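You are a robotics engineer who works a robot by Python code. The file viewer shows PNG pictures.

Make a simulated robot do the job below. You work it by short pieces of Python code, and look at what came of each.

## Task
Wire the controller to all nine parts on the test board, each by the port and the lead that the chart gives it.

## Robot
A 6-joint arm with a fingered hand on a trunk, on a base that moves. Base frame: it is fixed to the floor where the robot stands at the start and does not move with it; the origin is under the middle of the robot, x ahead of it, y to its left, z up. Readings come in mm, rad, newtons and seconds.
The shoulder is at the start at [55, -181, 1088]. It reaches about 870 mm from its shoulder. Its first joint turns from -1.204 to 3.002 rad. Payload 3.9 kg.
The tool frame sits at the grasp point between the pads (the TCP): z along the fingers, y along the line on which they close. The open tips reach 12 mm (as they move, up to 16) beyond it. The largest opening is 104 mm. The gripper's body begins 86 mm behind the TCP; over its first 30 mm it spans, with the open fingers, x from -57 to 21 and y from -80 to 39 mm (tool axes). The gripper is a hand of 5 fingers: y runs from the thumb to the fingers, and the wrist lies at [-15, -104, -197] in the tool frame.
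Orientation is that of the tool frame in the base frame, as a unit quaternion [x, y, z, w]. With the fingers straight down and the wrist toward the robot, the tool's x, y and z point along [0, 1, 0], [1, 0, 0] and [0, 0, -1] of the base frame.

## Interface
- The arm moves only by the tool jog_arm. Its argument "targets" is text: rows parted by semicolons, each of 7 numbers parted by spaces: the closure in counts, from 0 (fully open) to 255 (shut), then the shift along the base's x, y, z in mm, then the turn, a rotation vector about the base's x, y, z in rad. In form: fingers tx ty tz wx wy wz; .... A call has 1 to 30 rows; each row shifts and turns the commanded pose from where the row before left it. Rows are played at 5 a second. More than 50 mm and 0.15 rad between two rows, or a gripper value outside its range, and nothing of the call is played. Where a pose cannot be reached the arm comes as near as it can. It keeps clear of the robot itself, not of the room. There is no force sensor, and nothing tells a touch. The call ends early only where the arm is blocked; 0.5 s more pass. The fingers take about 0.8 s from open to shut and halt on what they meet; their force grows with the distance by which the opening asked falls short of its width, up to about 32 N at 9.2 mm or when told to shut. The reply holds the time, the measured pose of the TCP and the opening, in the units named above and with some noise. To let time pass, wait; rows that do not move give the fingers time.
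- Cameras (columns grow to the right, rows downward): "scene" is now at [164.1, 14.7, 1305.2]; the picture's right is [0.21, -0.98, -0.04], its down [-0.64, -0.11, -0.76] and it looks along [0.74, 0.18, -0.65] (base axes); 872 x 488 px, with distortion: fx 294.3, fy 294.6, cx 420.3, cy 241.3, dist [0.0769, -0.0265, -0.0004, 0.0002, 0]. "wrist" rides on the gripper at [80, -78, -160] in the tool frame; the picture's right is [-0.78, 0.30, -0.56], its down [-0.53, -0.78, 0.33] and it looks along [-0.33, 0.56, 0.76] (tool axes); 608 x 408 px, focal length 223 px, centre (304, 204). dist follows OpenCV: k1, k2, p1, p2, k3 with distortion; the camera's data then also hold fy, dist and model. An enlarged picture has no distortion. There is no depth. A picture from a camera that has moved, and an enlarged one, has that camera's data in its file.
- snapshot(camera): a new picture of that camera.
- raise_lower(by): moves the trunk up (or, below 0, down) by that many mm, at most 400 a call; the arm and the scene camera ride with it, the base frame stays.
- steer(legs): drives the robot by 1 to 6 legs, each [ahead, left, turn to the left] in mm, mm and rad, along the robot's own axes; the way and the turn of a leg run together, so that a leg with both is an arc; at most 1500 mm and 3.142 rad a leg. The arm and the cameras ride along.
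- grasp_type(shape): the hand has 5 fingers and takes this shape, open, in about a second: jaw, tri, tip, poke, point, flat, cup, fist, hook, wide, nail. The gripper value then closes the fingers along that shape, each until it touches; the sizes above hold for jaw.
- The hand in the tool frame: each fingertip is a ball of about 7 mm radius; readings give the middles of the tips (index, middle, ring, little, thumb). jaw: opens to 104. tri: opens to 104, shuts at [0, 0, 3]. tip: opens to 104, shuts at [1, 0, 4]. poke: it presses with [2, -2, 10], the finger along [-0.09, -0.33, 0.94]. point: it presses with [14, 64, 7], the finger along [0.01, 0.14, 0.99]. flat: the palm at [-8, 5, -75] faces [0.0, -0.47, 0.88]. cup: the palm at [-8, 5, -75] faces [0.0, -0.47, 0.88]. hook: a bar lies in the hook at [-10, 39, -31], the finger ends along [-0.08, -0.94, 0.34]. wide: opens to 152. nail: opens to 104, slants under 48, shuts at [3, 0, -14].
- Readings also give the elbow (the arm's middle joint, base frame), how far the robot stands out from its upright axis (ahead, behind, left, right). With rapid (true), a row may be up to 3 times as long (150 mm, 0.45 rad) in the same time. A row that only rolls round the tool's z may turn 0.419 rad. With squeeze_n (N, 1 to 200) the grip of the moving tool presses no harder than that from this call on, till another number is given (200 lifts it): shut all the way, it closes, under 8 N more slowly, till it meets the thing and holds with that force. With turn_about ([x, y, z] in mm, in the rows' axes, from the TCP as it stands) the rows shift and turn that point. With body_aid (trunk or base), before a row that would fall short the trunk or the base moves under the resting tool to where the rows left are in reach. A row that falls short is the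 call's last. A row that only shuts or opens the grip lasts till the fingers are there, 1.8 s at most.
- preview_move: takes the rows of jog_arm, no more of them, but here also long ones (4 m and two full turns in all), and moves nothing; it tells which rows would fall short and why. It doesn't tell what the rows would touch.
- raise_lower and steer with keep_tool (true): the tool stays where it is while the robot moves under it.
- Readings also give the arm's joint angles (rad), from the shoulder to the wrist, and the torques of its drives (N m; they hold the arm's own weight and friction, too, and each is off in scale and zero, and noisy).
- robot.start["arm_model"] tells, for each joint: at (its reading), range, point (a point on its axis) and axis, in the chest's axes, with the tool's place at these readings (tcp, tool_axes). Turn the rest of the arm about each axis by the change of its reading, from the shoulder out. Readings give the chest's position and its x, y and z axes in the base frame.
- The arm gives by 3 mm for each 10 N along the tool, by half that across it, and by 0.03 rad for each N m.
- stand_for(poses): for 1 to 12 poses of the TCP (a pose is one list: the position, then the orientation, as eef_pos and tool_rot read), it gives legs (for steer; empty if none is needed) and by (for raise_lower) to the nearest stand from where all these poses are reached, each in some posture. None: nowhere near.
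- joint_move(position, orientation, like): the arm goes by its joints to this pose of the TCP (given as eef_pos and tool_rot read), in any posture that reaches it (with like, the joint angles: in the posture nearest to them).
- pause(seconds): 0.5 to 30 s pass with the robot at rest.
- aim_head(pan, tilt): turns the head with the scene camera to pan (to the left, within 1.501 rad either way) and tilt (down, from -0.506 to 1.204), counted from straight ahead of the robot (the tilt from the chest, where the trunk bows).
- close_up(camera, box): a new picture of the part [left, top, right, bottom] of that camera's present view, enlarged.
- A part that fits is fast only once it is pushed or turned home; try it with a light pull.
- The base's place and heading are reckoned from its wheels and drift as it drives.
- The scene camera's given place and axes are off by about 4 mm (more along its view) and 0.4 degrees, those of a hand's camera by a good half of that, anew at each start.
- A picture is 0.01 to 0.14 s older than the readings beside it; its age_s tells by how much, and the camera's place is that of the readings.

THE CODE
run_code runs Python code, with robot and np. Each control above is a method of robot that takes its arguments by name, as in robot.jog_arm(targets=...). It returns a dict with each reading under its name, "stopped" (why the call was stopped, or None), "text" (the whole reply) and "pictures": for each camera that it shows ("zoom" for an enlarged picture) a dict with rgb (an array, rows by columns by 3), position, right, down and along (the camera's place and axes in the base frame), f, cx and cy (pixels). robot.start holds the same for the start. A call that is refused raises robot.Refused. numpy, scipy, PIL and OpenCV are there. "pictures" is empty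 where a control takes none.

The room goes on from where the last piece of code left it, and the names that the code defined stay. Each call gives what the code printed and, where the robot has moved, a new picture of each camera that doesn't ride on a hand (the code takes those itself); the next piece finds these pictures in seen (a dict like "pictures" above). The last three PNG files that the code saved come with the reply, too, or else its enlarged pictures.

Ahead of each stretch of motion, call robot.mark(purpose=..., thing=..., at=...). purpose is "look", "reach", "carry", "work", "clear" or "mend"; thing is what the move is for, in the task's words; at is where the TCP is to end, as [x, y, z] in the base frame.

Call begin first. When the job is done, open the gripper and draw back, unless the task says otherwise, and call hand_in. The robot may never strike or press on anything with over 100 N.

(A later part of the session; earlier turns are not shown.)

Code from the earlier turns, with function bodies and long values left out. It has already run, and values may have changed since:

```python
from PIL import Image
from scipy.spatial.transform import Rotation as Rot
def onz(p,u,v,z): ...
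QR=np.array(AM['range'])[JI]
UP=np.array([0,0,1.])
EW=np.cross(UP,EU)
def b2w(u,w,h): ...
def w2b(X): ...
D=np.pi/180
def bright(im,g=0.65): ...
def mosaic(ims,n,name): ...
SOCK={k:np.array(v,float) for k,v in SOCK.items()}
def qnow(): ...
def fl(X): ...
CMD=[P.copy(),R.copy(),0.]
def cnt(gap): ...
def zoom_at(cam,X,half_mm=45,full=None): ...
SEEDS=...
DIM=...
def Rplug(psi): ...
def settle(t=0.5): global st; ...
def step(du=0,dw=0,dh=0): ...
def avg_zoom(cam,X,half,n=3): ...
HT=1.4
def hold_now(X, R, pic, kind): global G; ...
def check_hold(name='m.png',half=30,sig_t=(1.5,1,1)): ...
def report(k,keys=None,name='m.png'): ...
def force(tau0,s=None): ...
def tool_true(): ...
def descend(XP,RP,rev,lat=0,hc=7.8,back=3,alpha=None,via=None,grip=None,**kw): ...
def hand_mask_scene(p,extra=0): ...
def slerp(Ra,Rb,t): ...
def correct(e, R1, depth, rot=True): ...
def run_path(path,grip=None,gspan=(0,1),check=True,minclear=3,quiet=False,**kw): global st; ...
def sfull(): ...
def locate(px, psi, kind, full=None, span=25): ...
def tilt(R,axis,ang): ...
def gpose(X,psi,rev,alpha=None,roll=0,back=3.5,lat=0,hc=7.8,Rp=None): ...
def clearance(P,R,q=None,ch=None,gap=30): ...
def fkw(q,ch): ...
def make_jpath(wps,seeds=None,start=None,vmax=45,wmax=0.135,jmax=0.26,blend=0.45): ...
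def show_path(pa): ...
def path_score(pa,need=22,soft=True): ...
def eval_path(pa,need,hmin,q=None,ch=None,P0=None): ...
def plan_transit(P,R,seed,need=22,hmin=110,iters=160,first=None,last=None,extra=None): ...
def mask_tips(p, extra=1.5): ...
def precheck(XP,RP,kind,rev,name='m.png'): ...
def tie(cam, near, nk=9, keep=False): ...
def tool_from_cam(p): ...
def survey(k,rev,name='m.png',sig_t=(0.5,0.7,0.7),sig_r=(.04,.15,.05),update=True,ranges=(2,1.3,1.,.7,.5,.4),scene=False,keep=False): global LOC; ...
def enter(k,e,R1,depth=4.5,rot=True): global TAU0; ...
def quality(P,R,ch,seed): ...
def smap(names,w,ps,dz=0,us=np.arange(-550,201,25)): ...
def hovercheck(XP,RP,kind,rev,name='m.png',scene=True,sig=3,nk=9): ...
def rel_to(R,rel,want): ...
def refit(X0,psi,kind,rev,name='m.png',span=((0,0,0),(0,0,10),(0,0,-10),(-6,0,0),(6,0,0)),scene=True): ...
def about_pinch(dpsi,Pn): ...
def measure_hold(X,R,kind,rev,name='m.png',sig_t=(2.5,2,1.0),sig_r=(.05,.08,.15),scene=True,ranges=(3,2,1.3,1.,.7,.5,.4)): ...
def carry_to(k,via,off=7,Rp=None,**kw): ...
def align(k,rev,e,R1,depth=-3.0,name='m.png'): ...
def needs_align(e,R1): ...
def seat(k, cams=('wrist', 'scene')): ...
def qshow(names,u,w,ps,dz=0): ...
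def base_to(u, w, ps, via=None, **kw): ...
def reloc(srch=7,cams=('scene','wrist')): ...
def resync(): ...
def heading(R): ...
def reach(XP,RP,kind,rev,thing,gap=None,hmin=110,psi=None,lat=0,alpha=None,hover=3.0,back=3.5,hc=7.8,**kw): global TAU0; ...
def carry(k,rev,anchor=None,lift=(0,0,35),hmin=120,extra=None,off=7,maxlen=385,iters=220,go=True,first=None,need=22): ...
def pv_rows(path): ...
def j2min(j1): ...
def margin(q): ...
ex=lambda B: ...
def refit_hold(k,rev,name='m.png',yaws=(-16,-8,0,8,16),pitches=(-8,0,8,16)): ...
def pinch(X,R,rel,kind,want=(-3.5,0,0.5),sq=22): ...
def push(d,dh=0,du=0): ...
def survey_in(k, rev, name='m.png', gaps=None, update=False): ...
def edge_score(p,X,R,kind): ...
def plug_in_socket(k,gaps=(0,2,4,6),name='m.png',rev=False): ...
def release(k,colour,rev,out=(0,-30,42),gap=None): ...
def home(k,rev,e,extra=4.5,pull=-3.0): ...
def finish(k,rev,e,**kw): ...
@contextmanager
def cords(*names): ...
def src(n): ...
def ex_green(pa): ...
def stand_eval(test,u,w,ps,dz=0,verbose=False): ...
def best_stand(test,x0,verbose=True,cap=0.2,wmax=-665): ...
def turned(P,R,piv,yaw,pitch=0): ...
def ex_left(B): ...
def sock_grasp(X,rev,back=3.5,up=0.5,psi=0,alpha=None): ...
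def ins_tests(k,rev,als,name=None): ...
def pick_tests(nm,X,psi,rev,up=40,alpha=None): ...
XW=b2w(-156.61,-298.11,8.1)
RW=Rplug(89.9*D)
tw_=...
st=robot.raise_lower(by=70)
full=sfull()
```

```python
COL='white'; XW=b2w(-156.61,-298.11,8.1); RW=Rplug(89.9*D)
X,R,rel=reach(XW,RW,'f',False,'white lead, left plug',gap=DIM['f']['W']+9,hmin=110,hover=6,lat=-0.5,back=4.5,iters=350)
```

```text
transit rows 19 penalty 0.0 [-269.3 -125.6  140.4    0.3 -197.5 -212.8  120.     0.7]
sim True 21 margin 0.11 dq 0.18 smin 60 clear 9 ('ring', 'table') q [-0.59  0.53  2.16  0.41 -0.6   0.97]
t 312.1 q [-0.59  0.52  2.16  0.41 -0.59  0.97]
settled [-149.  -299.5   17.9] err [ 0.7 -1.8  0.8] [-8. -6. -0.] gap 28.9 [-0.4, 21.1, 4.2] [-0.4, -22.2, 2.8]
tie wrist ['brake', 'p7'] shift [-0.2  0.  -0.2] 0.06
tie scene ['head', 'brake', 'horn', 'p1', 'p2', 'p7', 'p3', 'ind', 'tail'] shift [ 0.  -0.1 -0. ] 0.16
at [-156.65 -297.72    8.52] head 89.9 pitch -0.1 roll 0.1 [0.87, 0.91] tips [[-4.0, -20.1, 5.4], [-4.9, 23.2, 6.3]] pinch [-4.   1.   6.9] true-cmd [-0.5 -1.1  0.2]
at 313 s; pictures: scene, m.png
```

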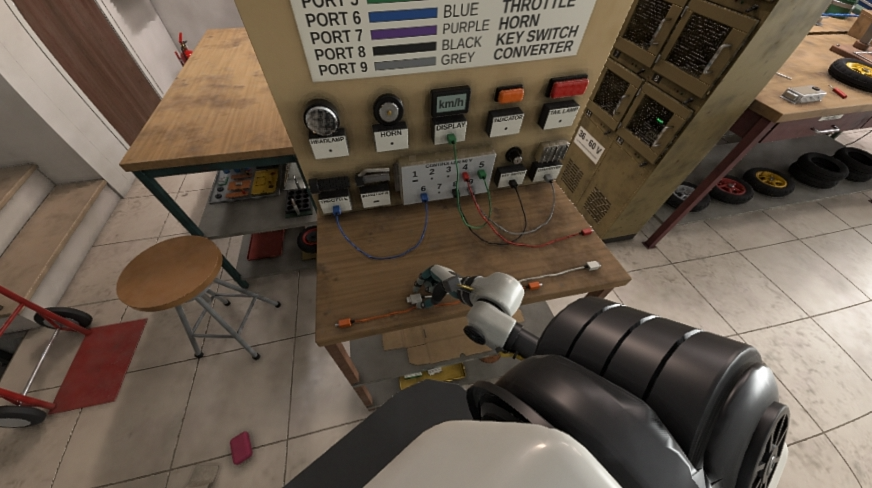

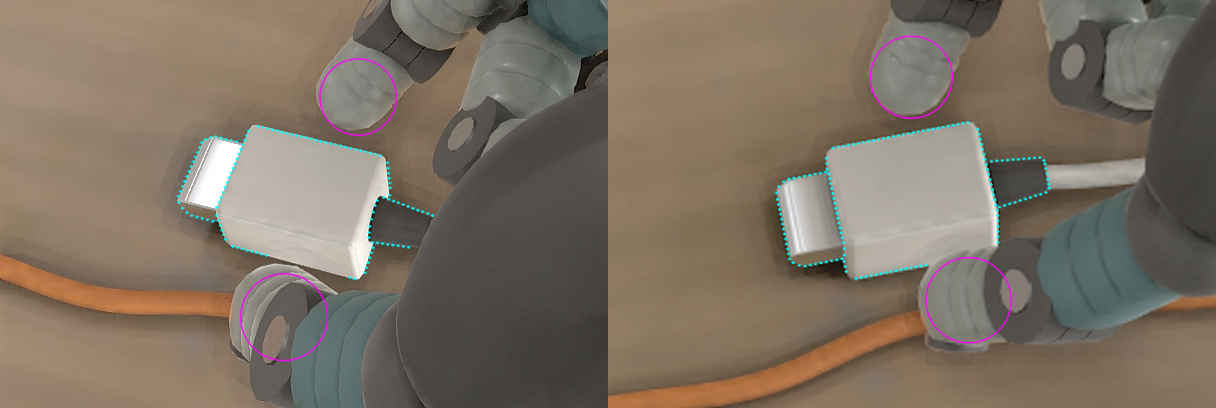

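```python
def cord_pts(S,X,R,test,step_=30,h=2.2):
    im=S['rgb'].astype(float); m=test(im); ys,xs=np.nonzero(m); pts=[]
    for x in range(10,im.shape[1],step_):
        s=xs==x
        if s.sum()>3: pts.append((R.T@(onz(S,x,np.median(ys[s]),879+HT+h)-X))[:2].round(1))
    return np.array(pts)
isor=lambda im:(im[...,0]>im[...,1]*1.45)&(im[...,1]>im[...,2]*1.35)&(im[...,0]>120)
ts=tie('scene',X,12); S=ts(zoom_at('scene',X,50)); print(cord_pts(S,X,R,isor).T)
tw=tie('wrist',X,9); Fw=tw(zoom_at('wrist',X,40)); print(cord_pts(Fw,X,R,isor,20).T)
Image.fromarray(S['rgb']).save('m.png')
```

```text
tie scene ['head', 'brake', 'horn', 'p1', 'p2', 'p7', 'p3', 'ind', 'tail'] shift [ 0.  -0.1 -0. ] 0.16
[[ 92.   85.9  79.9  73.8  67.6  61.5  55.3  49.3  43.2  37.2  31.1  24.8  18.4  11.9 -56.1 -62.2 -68.3 -74.4 -80.7]
 [ 26.2  26.1  26.   25.6  24.8  24.2  24.   24.3  24.7  25.3  25.3  24.6  23.3  21.7  26.2  26.9  27.9  28.7  29.3]]
tie wrist ['brake', 'p7'] shift [-0.2  0.  -0.2] 0.06
[[55.4 50.7 46.  41.3 36.7 32.5 28.2 24.2 20.3 16.5 12.8  8.7]
 [24.1 24.4 24.6 25.1 25.4 25.1 25.  24.3 23.4 22.4 21.2 21. ]]
at 313 s; pictures: m.png
```

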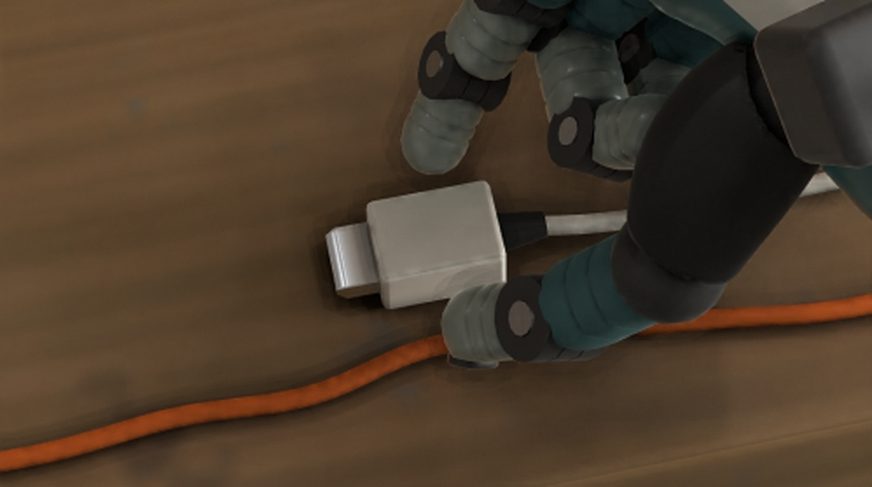

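```python
def at_rel(r): return CMD0+R@(np.array([r[0],r[1],0])-[rel[0],rel[1],0])+UP*(r[2]-rel[2])
CMD0=CMD[0].copy(); W_=DIM['f']['W']; g1=cnt(W_+5); gc=cnt(W_)
pts=[(-4.5,-1,4.8),(-4.5,-4,4.6),(-4.5,-8,4.4),(-4.5,-11,3.2),(-4.5,-10.5,0.5),(-4.5,-9.5,-0.7),(-4.5,-9.5,-0.7),(-4.5,-9.5,-0.7),(-4.5,-9.5,-0.7)]
run_path([(at_rel(p),CMD[1]) for p in pts],grip=[g1]*6+[gc-3,gc+14,255],check=False,quiet=True,squeeze_n=25); settle()
X1,R1=measure_hold(X+R[:,1]*(-9),R,'f',False,sig_t=(2.5,2,0.5),sig_r=(.03,.012,.15))
```

```text
settled [-149.3 -288.5   11.3] err [-0.1 -1.4  1.8] [-9. -6.  1.] gap 17.5 [0.7, 12.4, 2.9] [2.4, -14.4, 1.9]
tie wrist ['brake', 'p7'] shift [ 0.5 -0.7 -0.3] 0.09
tie scene ['head', 'brake', 'horn', 'p1', 'p2', 'p7', 'p3', 'ind', 'tail'] shift [ 0.  -0.2  0. ] 0.16
hold at [-156.59 -289.38    8.77] head 88.1 pitch -0.3 roll 0.9 [0.88, 0.82] [99, 115] pinch on plug [-4.4 -1.4  0.1]
at 316 s; pictures: scene, m.png
```

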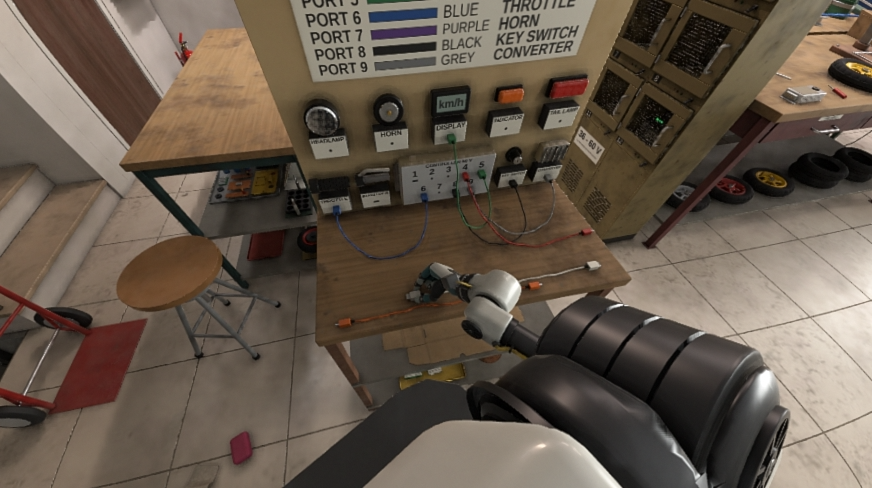

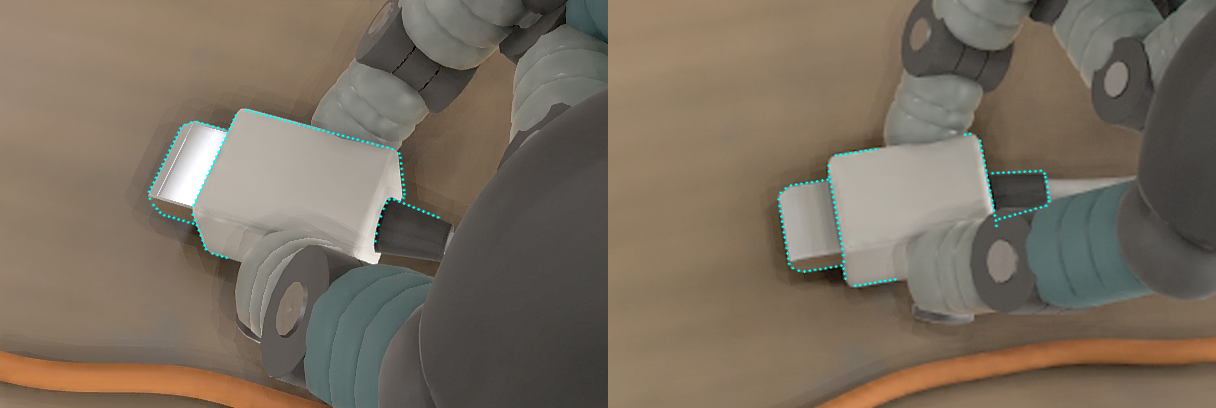

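```python
pa=carry('brake',False,hmin=60,lift=(0,12,38),iters=300)
e,R1=survey('brake',False,scene=False)
```

```text
transit rows 15 penalty 0.0 [-167.6 -207.    70.     0.4 -167.2 -115.9   67.4    0.7]
[[-149. -155. -164. -167. -172. -188. -206. -210. -210.]
 [-282. -253. -216. -167. -117.  -87.  -60.  -31.  -24.]
 [  26.   55.   65.   69.   67.   66.   65.   65.   65.]]
sim True 17 margin 0.07 dq 0.18 smin 72 clear 18 ('ring', 'table') q [ 0.62 -0.11  0.88 -1.02 -1.34  2.43]
t 320.3 q [ 0.6  -0.11  0.92 -1.02 -1.35  2.42]
settled [-211.9  -26.2   63.6] err [-1.4 -2.1 -1.6] [-1. -1.  3.] gap 17.5 [1.0, 13.0, 3.2] [2.2, -15.7, 2.6]
tie wrist ['brake', 'p1', 'p2', 'p7', 'p3'] shift [-0.6 -1.1 -0.9] 0.16
slip [0.4 0.2 0.1] [ 0.6  0.1 -0.5] [0.79] [108] | at [-213.28  -18.66   62.47] head -0.3 pitch -0.3 roll 0.7
NOSE [-1.21 -8.47 -0.83]
at 321 s; pictures: scene, m.png
```

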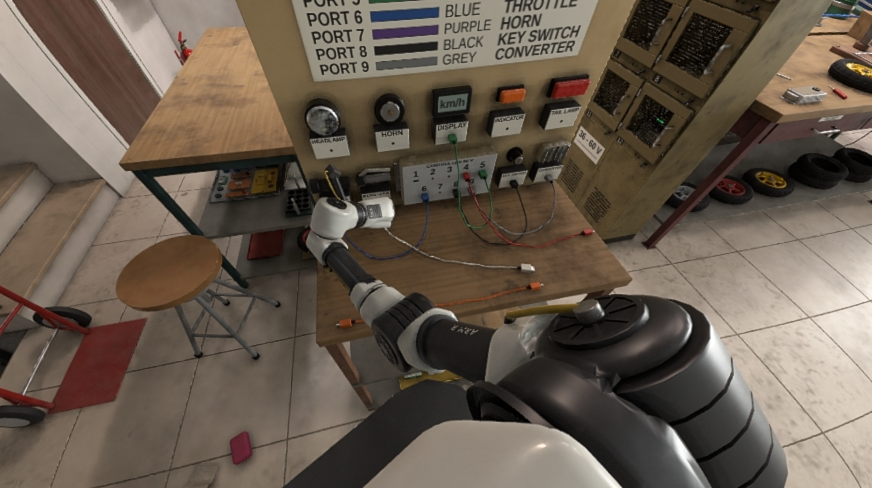

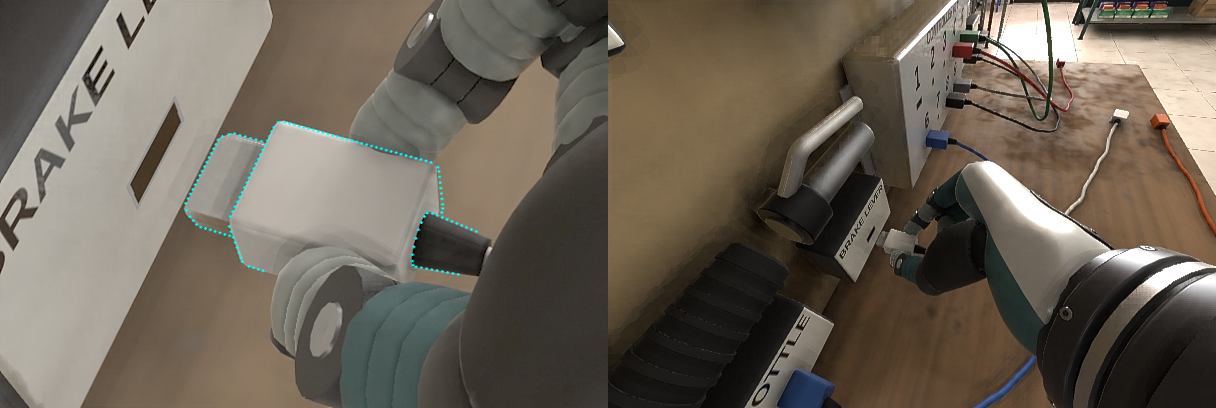

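```python
def preyaw(R1,deg): return Rot.from_rotvec(UP*deg*D).as_matrix()@R1
robot.mark(purpose='work',thing='white plug into the brake lever',at=fl(step(0,17,0)))
enter('brake',e,preyaw(R1,2.0),rot=True)
e,R1=survey_in('brake',False)
```

```text
settled [-210.6  -14.4   65. ] err [-0.5 -3.3 -0.8] [-1. -1.  6.] gap 15.6 [1.0, 13.0, 3.2] [0.7, -15.7, 1.8]
force [ 0.5  4.  -0. ]
tie wrist [] shift [0. 0. 0.] None
tried [(5.1, 0.85), (5.2, 0.85), (8.6, 0.3), (12.1, 0.2)] slip [-1.1 -0.5 -0.3] at [-212.43   -6.21   62.66] head 2.2 pitch 4.5 roll 0.2 NOSE [-1.34  3.89  1.23] of 9.1
at 323 s; pictures: scene, m.png
```

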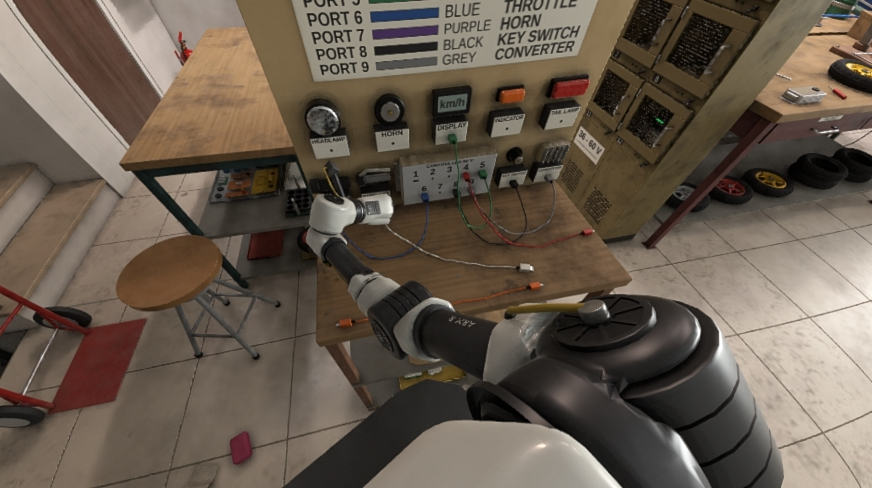

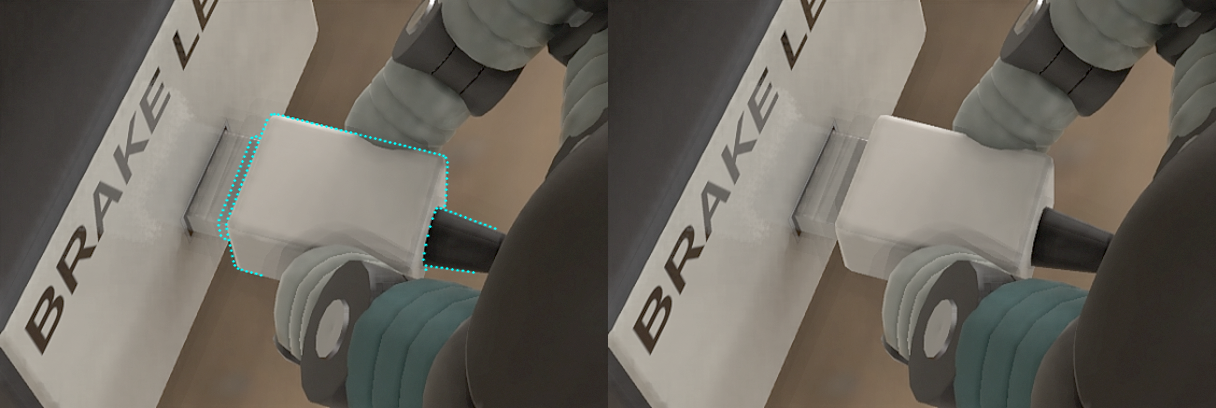

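```python
F=push(11.5,-0.7,-1.4)
e1,R1=survey_in('brake',False,gaps=[0,2,4])
```

```text
settled [-210.7   -6.2   65.7] err [ 0.8 -6.7  0.6] [-0.  0. -2.] gap 15.8 [1.0, 13.0, 3.2] [1.4, -14.3, 1.1]
force [ 0.7 12.3 -1.7]
tie wrist ['p1', 'p2', 'p7', 'p3'] shift [ 0.3  0.2 -0.3] 0.23
tried [(-0.1, 0.85), (0.0, 0.85), (2.1, 0.41)] slip [-1.7 -0.9 -0.2] at [-212.33   -1.01   63.25] head 0.2 pitch 2.5 roll 0.3 NOSE [-0.48  9.15  1.04] of 9.1
at 325 s; pictures: scene, m.png
```

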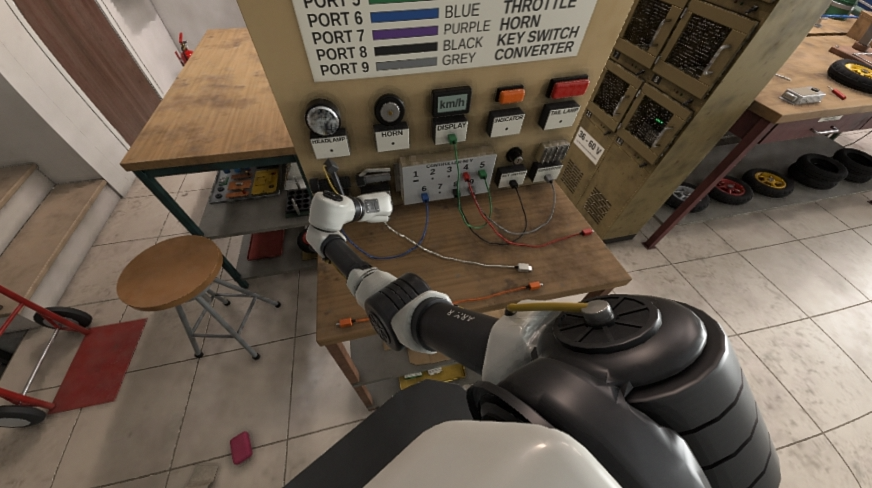

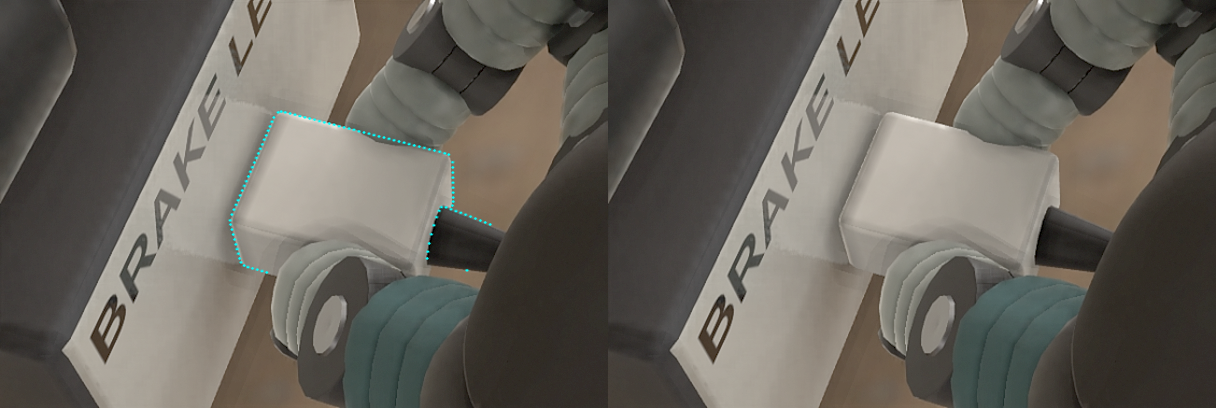

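```python
run_path([(step(0,2,0),CMD[1])]*2,check=False,quiet=True)
F=push(-11.2,0.7,1.2)
e2,R2=survey_in('brake',False,gaps=[0,2],name=None)
if F[1]<-0.5 and e2[1]>8.2:
    release('brake','white',False,out=(5,-45,42))
    ims=seat('brake'); mosaic(ims,2,'m.png')
```

```text
settled [-210.5   -8.7   64.8] err [-0.2  0.  -1. ] [-5.  1.  3.] gap 15.4 [1.0, 13.0, 3.2] [2.6, -15.1, 2.3]
force [ 0.2 -2.8 -0.5]
tie wrist ['p1', 'p2', 'p7', 'p3'] shift [ 0.5 -0.2 -0.3] 0.32
tried [(-0.3, 0.87), (1.6, 0.42)] slip [ 0.4 -0.7  0. ] at [-212.14   -0.77   62.78] head -0.4 pitch 2.8 roll 0.8 NOSE [-0.05  9.39  0.65] of 9.1
settled [-204.8  -54.8  107. ] err [ 0.5 -1.  -0.8] [-6.  1. -0.] gap 29.4 [0.3, 22.5, 4.2] [-0.3, -23.1, 2.7]
tie wrist ['p1', 'p2'] shift [ 0.6 -1.3 -0.3] 0.17
tie scene ['head', 'horn', 'p1', 'p2', 'p7', 'p3', 'ind', 'tail'] shift [-0.  -0.3  0. ] 0.23
SEAT brake gap 0.04 at [-212.42   -1.13   63.07] head -0.2 pitch 1.5 roll 2.5 [0.84] [122]
at 330 s; pictures: scene, m.png
```

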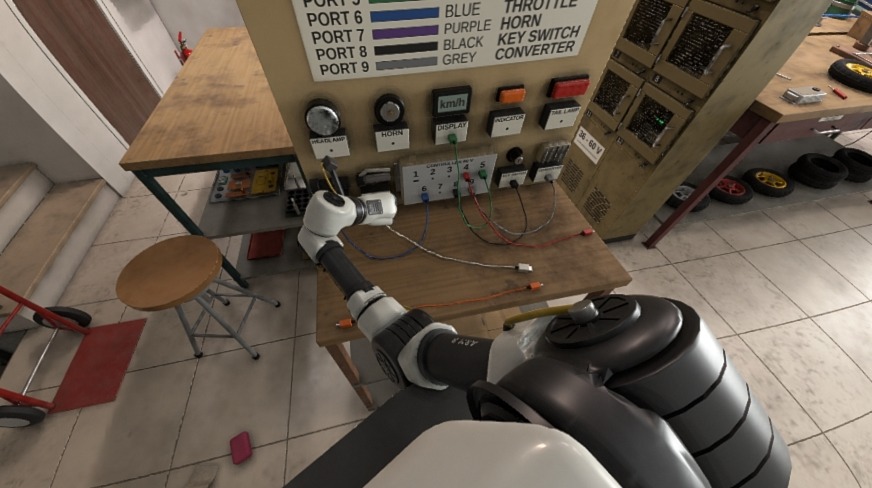

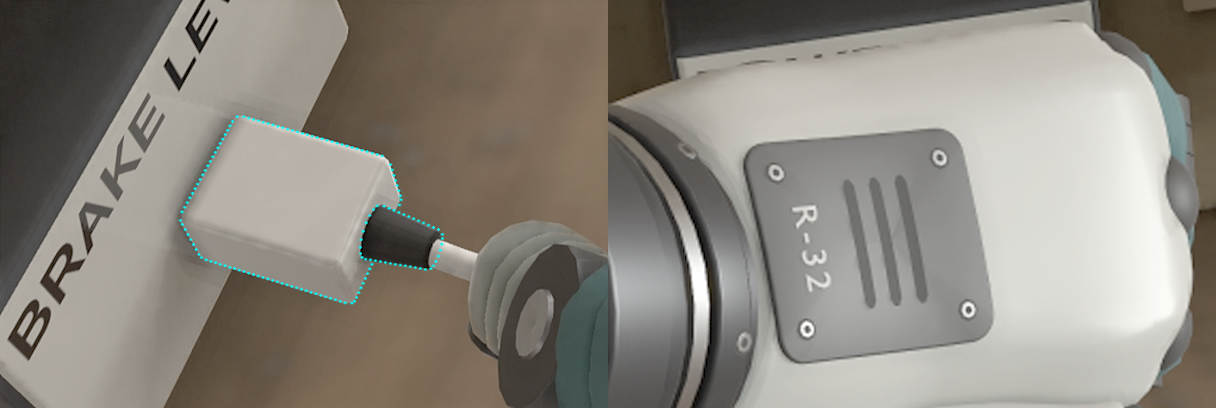

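```python
full=sfull(); XWR,RWR,im1=locate((524,267),-105,'f',full)
Image.fromarray(im1).save('n.png')
def ex_hang(pa):
    B=np.array([w2b(p) for p,_ in pa]); m=(B[:,0]>-70)
    return float(0.1*np.maximum(B[m,1]+200,0).sum())
X,R,rel=reach(XWR,RWR,'f',True,'white lead, right plug',gap=DIM['f']['W']+14,hmin=100,hover=2,iters=350,extra=ex_hang)
```

```text
located at [ 138.98 -267.      8.1 ] head -109.4 pitch -0.0 roll -0.0 0.7
transit rows 19 penalty 0.0 [-178.8 -118.2  123.1    0.5   21.5 -256.4  143.4    0.8]
sim True 21 margin 0.1 dq 0.16 smin 66 clear 21 ('pip', 'table') q [-0.27  0.48  1.76 -0.52 -1.56  0.63]
t 335.7 q [-0.28  0.48  1.76 -0.53 -1.56  0.63]
settled [ 134.  -265.8   13.4] err [-0.  -0.5 -0.3] [-3. -1.  6.] gap 30.7 [0.3, 22.5, 4.2] [0.1, -24.0, 3.2]
tie wrist ['tail'] shift [ 0.5 -0.8 -0.3] 0.06
tie scene ['head', 'horn', 'p1', 'p2', 'p7', 'p3', 'ind', 'tail'] shift [ 0.1 -0.3  0.2] 0.18
at [ 139.2  -266.92    8.13] head -110.4 pitch 0.2 roll 0.0 [0.76, 0.62] tips [[-3.1, 21.5, 3.2], [-2.7, -25.0, 4.0]] pinch [-3.7 -1.1  3.8] true-cmd [-0.3 -0.8  0.7]
at 336 s; pictures: scene, n.png, m.png
```

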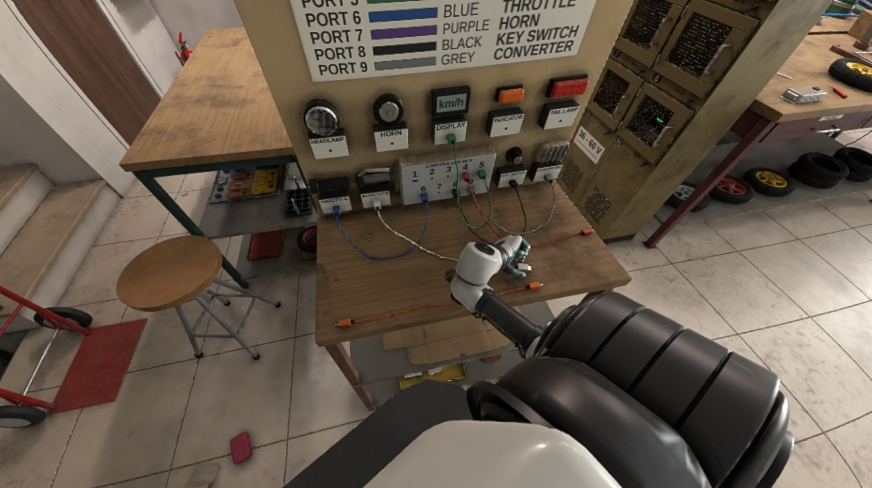

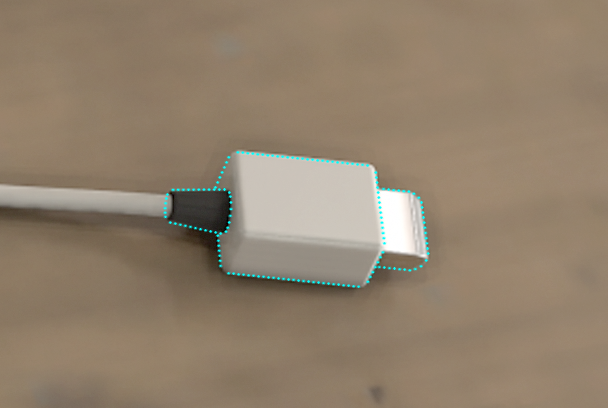

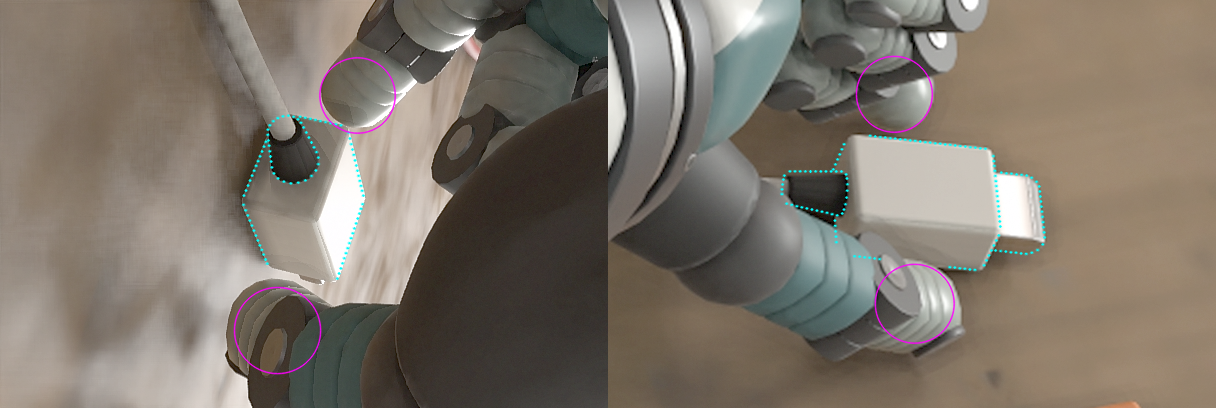

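```python
pinch(X,R,rel,'f',want=(-3.5,0,0.6),sq=24)
X1,R1=measure_hold(X,R,'f',True,sig_t=(2.5,2,0.5),sig_r=(.03,.012,.15))
def ex_left(B):
    m=(B[:,1]>-170); c=0.1*np.maximum(B[m,0]+70,0).sum()
    return float(c+0.2*np.maximum(B[:-3,1]+55,0).sum()+0.05*np.maximum(-np.diff(B[:,1]),0).sum())
pa=carry('p1',True,anchor=(-212,-30,63),hmin=70,lift=(-14,3,36),extra=ex_left,iters=350,go=False)
```

```text
settled [ 133.8 -266.4   12.3] err [-0.8 -2.1  1.8] [-6. -1.  5.] gap 18.6 [1.2, 13.6, 3.7] [-0.1, -15.1, 2.2]
tie wrist ['tail'] shift [-0.   0.2 -0.5] 0.04
tie scene ['head', 'horn', 'p1', 'p2', 'p7', 'p3', 'ind', 'tail'] shift [ 0.  -0.3  0.2] 0.21
hold at [ 138.06 -267.65    8.52] head -110.8 pitch 0.5 roll 0.9 [0.72, 0.54] [79, 102] pinch on plug [-2.8  0.5  1. ]
transit rows 18 penalty 0.0 [  -4.2 -207.2   85.8    0.6  -90.9 -180.1   82.3    0.6]
[[ 128.  100.   68.   37.    5.  -56.  -92.  -95.  -96.  -96.]
 [-263. -252. -239. -225. -211. -191. -152. -101.  -55.  -36.]
 [  27.   53.   63.   73.   82.   84.   94.  116.  133.  133.]]
at 339 s; pictures: scene, m.png
```

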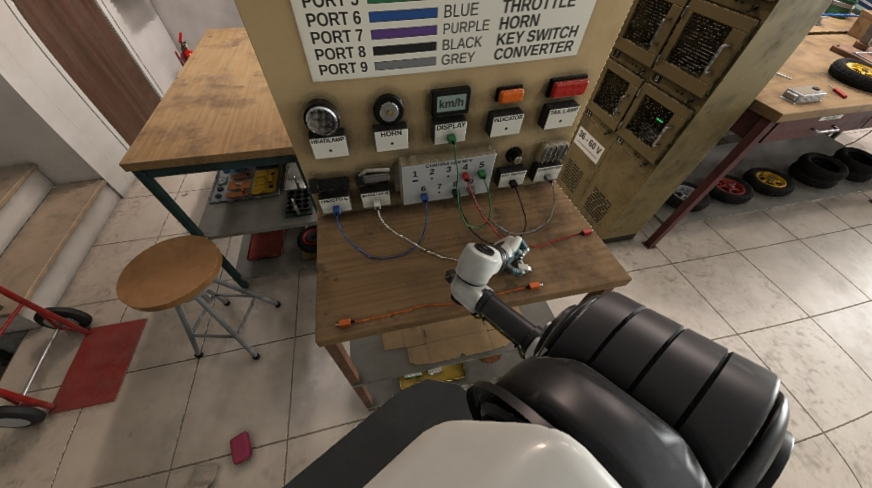

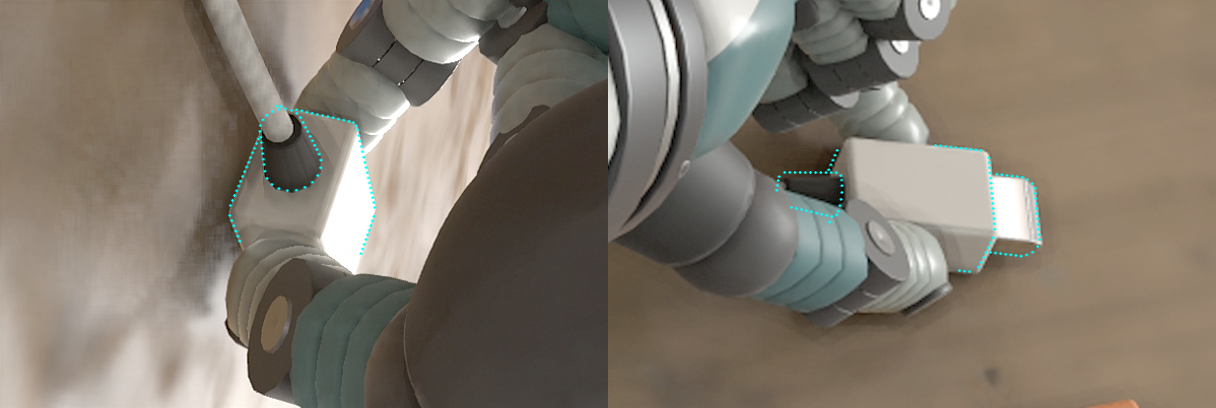

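```python
G['X']=G['X']+G['R'][:,0]*0.6
robot.mark(purpose='carry',thing='white plug to port P1',at=fl(pa[-1][0])); run_path(pa); settle()
e,R1=survey('p1',True,scene=False,sig_t=(0.5,0.7,0.9)); print(needs_align(e,R1))
```

```text
sim True 20 margin 0.37 dq 0.27 smin 63 clear 24 ('ttip', 'ctrl') q [ 0.2   0.75  1.72  1.07 -0.94 -1.4 ]
t 343.2 q [ 0.2   0.75  1.73  1.07 -0.94 -1.4 ]
settled [-96.3 -33.8 132.2] err [ 0.1 -0.2 -0.4] [ 1. -4.  3.] gap 17.9 [1.2, 13.6, 3.7] [2.5, -15.1, 2.5]
tie wrist ['head', 'p2', 'p7'] shift [-0.4 -0.7 -0.8] 0.14
slip [-0.2  0.4 -1. ] [-0.4 -0.4 -1. ] [0.66] [77] | at [-97.57 -27.52 128.45] head -1.0 pitch 0.5 roll -0.3
NOSE [-1.26 -5.42 -0.51]
False
at 344 s; pictures: scene, m.png
```

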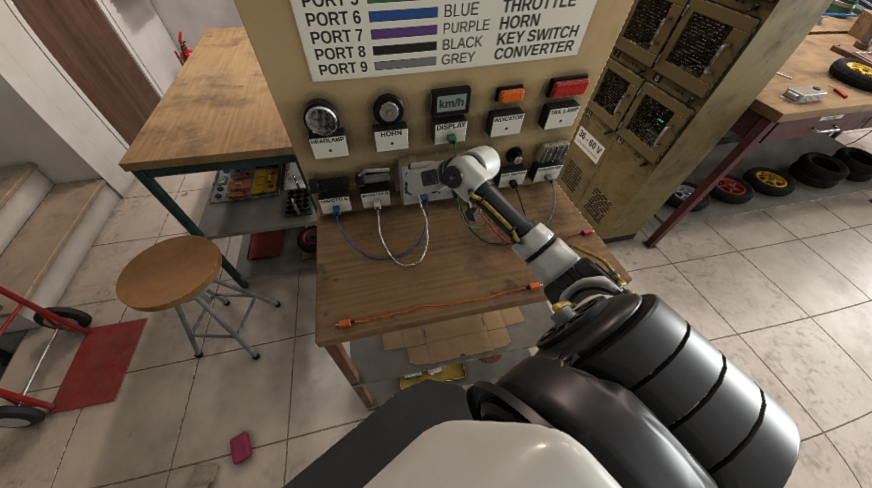

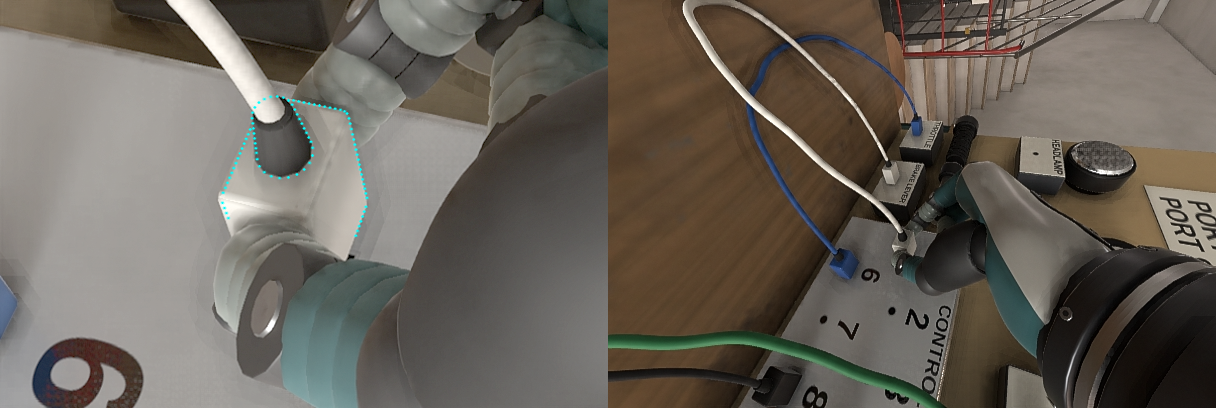

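```python
ims=[]
for k in('thr','brake'):
    seat(k); X0=b2w(*SOCK[k]); ims.append(bright(avg_zoom('wrist',X0-EW*8,20,3)['rgb'],0.6))
mosaic(ims,2,'n.png')
robot.mark(purpose='work',thing='white plug into port P1',at=fl(step(0,15,0)))
enter('p1',e,R1,rot=False)
e,R1=survey_in('p1',True)
```

```text
tie wrist ['head', 'p2', 'p7'] shift [-0.3 -1.1 -1.1] 0.14
tie scene ['head', 'horn', 'p7', 'ind', 'tail'] shift [-0.1 -0.3  0. ] 0.11
SEAT thr gap 0.11 at [-327.69   -1.2    63.21] head 0.4 pitch 0.0 roll -1.4 [0.77, 0.79] [123, 115]
tie wrist ['head', 'p2', 'p7'] shift [-0.3 -0.9 -1. ] 0.14
tie scene ['head', 'horn', 'p7', 'ind', 'tail'] shift [-0.1 -0.2  0. ] 0.11
SEAT brake gap 0.09 at [-211.77   -1.18   62.66] head 0.3 pitch 1.9 roll 3.1 [0.81, 0.74] [119, 117]
settled [-96.2 -24.6 133.8] err [-1.  -0.9  0.7] [ 2. -4. -0.] gap 15.8 [0.3, 14.0, 2.4] [0.6, -14.4, 2.6]
force [-0.5  3.   0.8]
tie wrist ['head', 'p2', 'p7'] shift [-0.8 -0.4  0.7] 0.03
tried [(6.3, 0.84), (7.2, 0.83), (8.1, 0.83), (11.5, 0.35)] slip [-0.2  0.   0.1] at [-96.88 -19.26 128.94] head -0.1 pitch 0.5 roll -0.1 NOSE [-0.93  2.84 -0.03] of 9.1
at 346 s; pictures: scene, n.png, m.png
```

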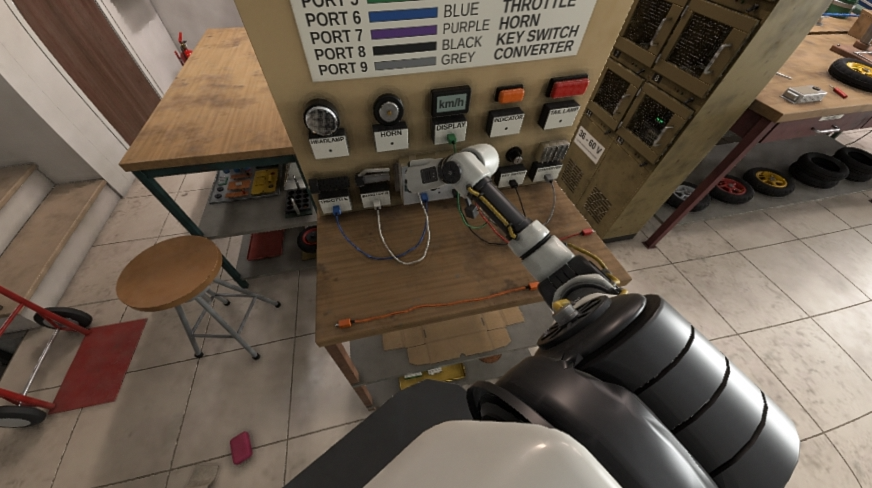

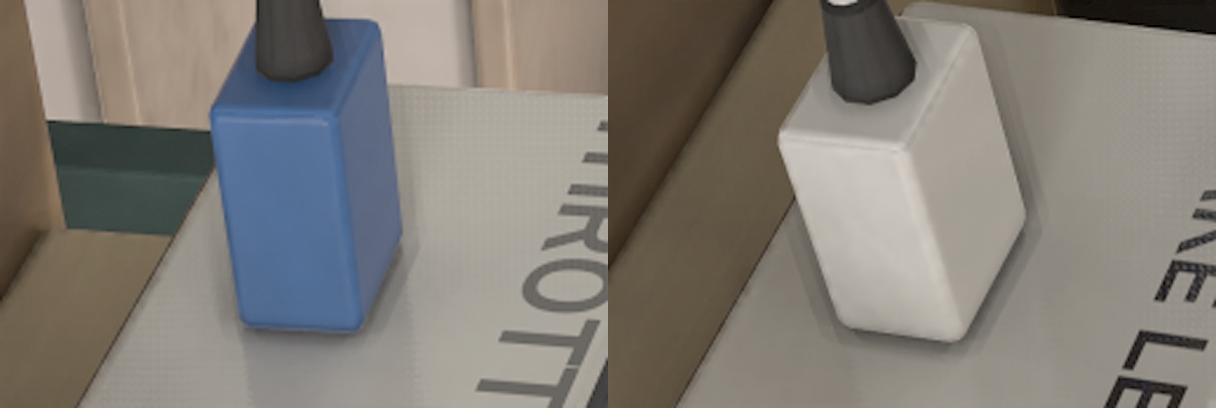

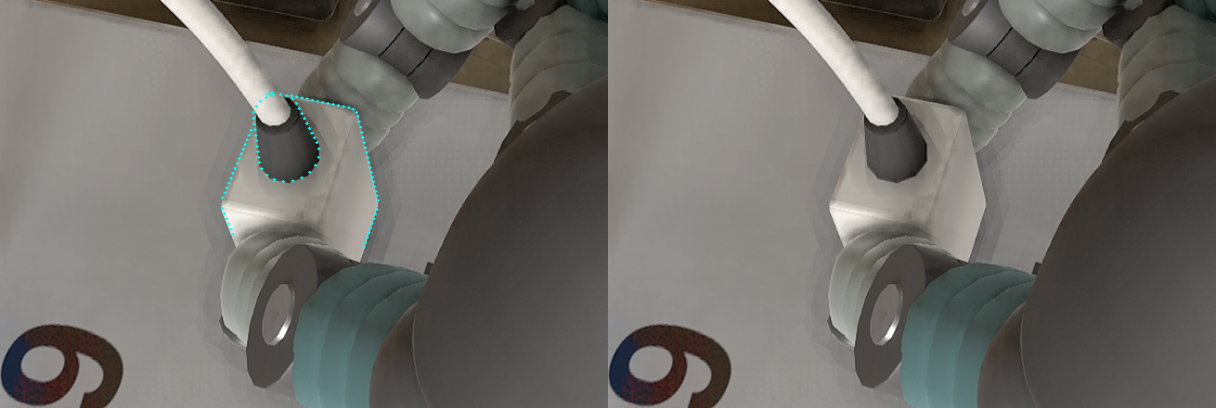

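```python
ok=home('p1',True,e,extra=6.5); print(ok)
if ok:
    release('p1','white',True,out=(-10,-45,40))
    ims=seat('p1'); mosaic(ims,2,'m.png')
```

```text
settled [-96.  -17.2 133.4] err [-1.7 -6.2  1.2] [ 4. -6.  5.] gap 16.3 [0.3, 14.0, 2.4] [1.8, -14.1, 2.2]
force [ 0.6 11.4  0.1]
tie wrist ['head', 'p2', 'p7'] shift [ 0.1 -0.8 -0.2] 0.16
tried [(-0.2, 0.87), (0.8, 0.86), (1.7, 0.84)] slip [-2.  -0.2  0.2] at [-95.84 -12.79 129.24] head 0.1 pitch 0.4 roll 1.1 NOSE [0.05 9.3  0.26] of 9.1
settled [-95.3 -18.  133.2] err [-0.6  1.7  0.1] [-1. -5. -4.] gap 17.1 [4.1, 13.6, 3.3] [0.6, -14.6, 2.1]
force [ 0.3 -1.2  0.9]
tie wrist ['head', 'p2', 'p7'] shift [-0.  -0.9  0.3] 0.1
tried [(0.1, 0.87), (1.0, 0.86), (3.2, 0.41)] slip [-0.9 -0.6  0.2] at [-95.28 -13.08 129.1 ] head 1.9 pitch 0.4 roll -1.9 NOSE [-0.07  9.01  0.11] of 9.1
HOLDS
True
settled [-105.   -63.5  172.8] err [-0.3  1.2 -0.3] [ 1. -5.  0.] gap 32.8 [-0.1, 21.7, 3.8] [-1.3, -23.6, 1.8]
tie wrist ['p2', 'p7'] shift [-0.  -0.6  0.3] 0.23
tie scene ['head', 'horn', 'p7', 'ind', 'tail'] shift [-0.1 -0.2 -0. ] 0.12
SEAT p1 gap -0.56 at [-95.58 -12.44 129.05] head 1.0 pitch -0.0 roll -1.2 [0.81, 0.0] [107, 15]
at 353 s; pictures: scene, m.png
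```

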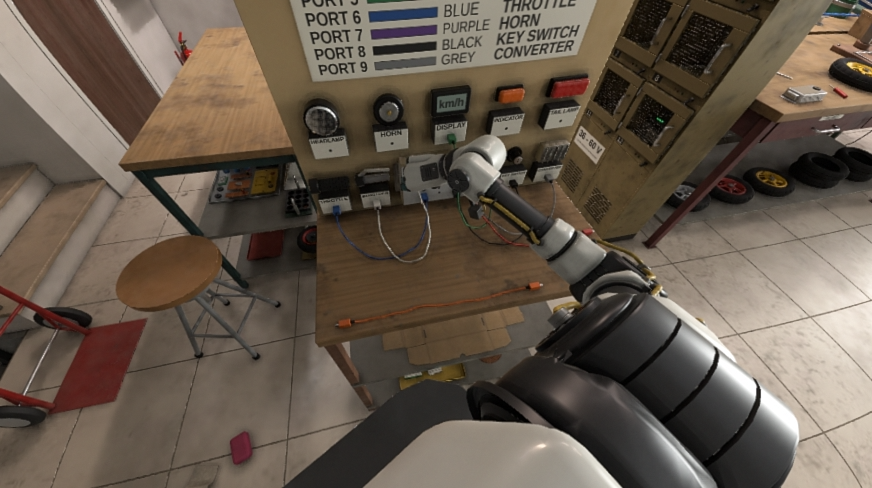

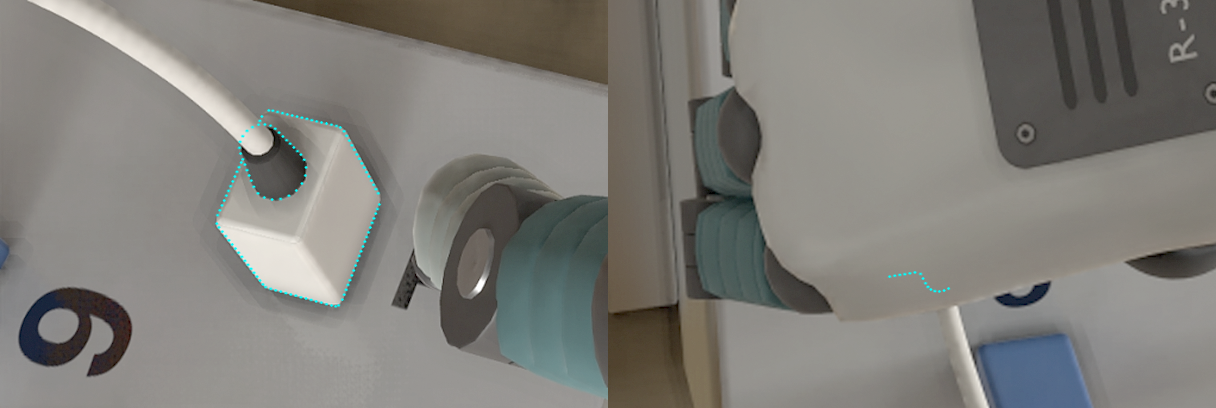

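```python
print(DIM['r'],QR.round(2).tolist(),SEEDS)
full=sfull(); z=zoom_at('scene',b2w(350,-187,8),70,full)
for nm,p in dict(yn=(457,40),yf=(935,-50),pn=(540,75),pf=(1010,-10),c1=(506,560),c2=(403,19),c3=(1180,-129),bend=(449,169),start=(0,0)).items(): print(nm,w2b(np.array([*p,887.])).round())
print(np.arctan2(EW[1],EW[0]))
S0=robot.start['pictures']['scene']; Image.fromarray(S0['rgb']).resize((1744,976),Image.LANCZOS).save('n.png'); Image.fromarray(z['rgb']).save('m.png')
```

```text
{'L': 25.9, 'W': 13.5, 'H': 13.45, 'nl': 9.0, 'nw': 5.55, 'nh': 5.55, 'b0': 4.05, 'b1': 2.93, 'cl': 1.7, 'ch': 1.0} [[-1.15, 2.97], [-0.4, 2.57], [0.03, 2.51], [-2.86, 2.86], [-2.01, 2.01], [-3.0, 3.0]] {'Np': [0.2, 0.1, 1.4, 0.4, -0.7, 0.3], 'Ni': [0.5, 0.2, 1.2, -0.7, -1.3, 2.2], 'Rp': [0.1, 0.25, 1.4, -0.6, -1.05, 0.1], 'Ri': [0.3, 0.5, 1.2, 1.2, -0.85, -2.0]}
yn [373. 190.   8.]
yf [-113.  195.    8.]
pn [297. 141.   8.]
pf [-180.  143.    8.]
c1 [ 416. -330.    8.]
c2 [423. 220.   8.]
c3 [-368.  230.    8.]
bend [403.  65.   8.]
start [816. 309.   8.]
-1.7462409720245782
at 353 s; pictures: n.png, m.png
```

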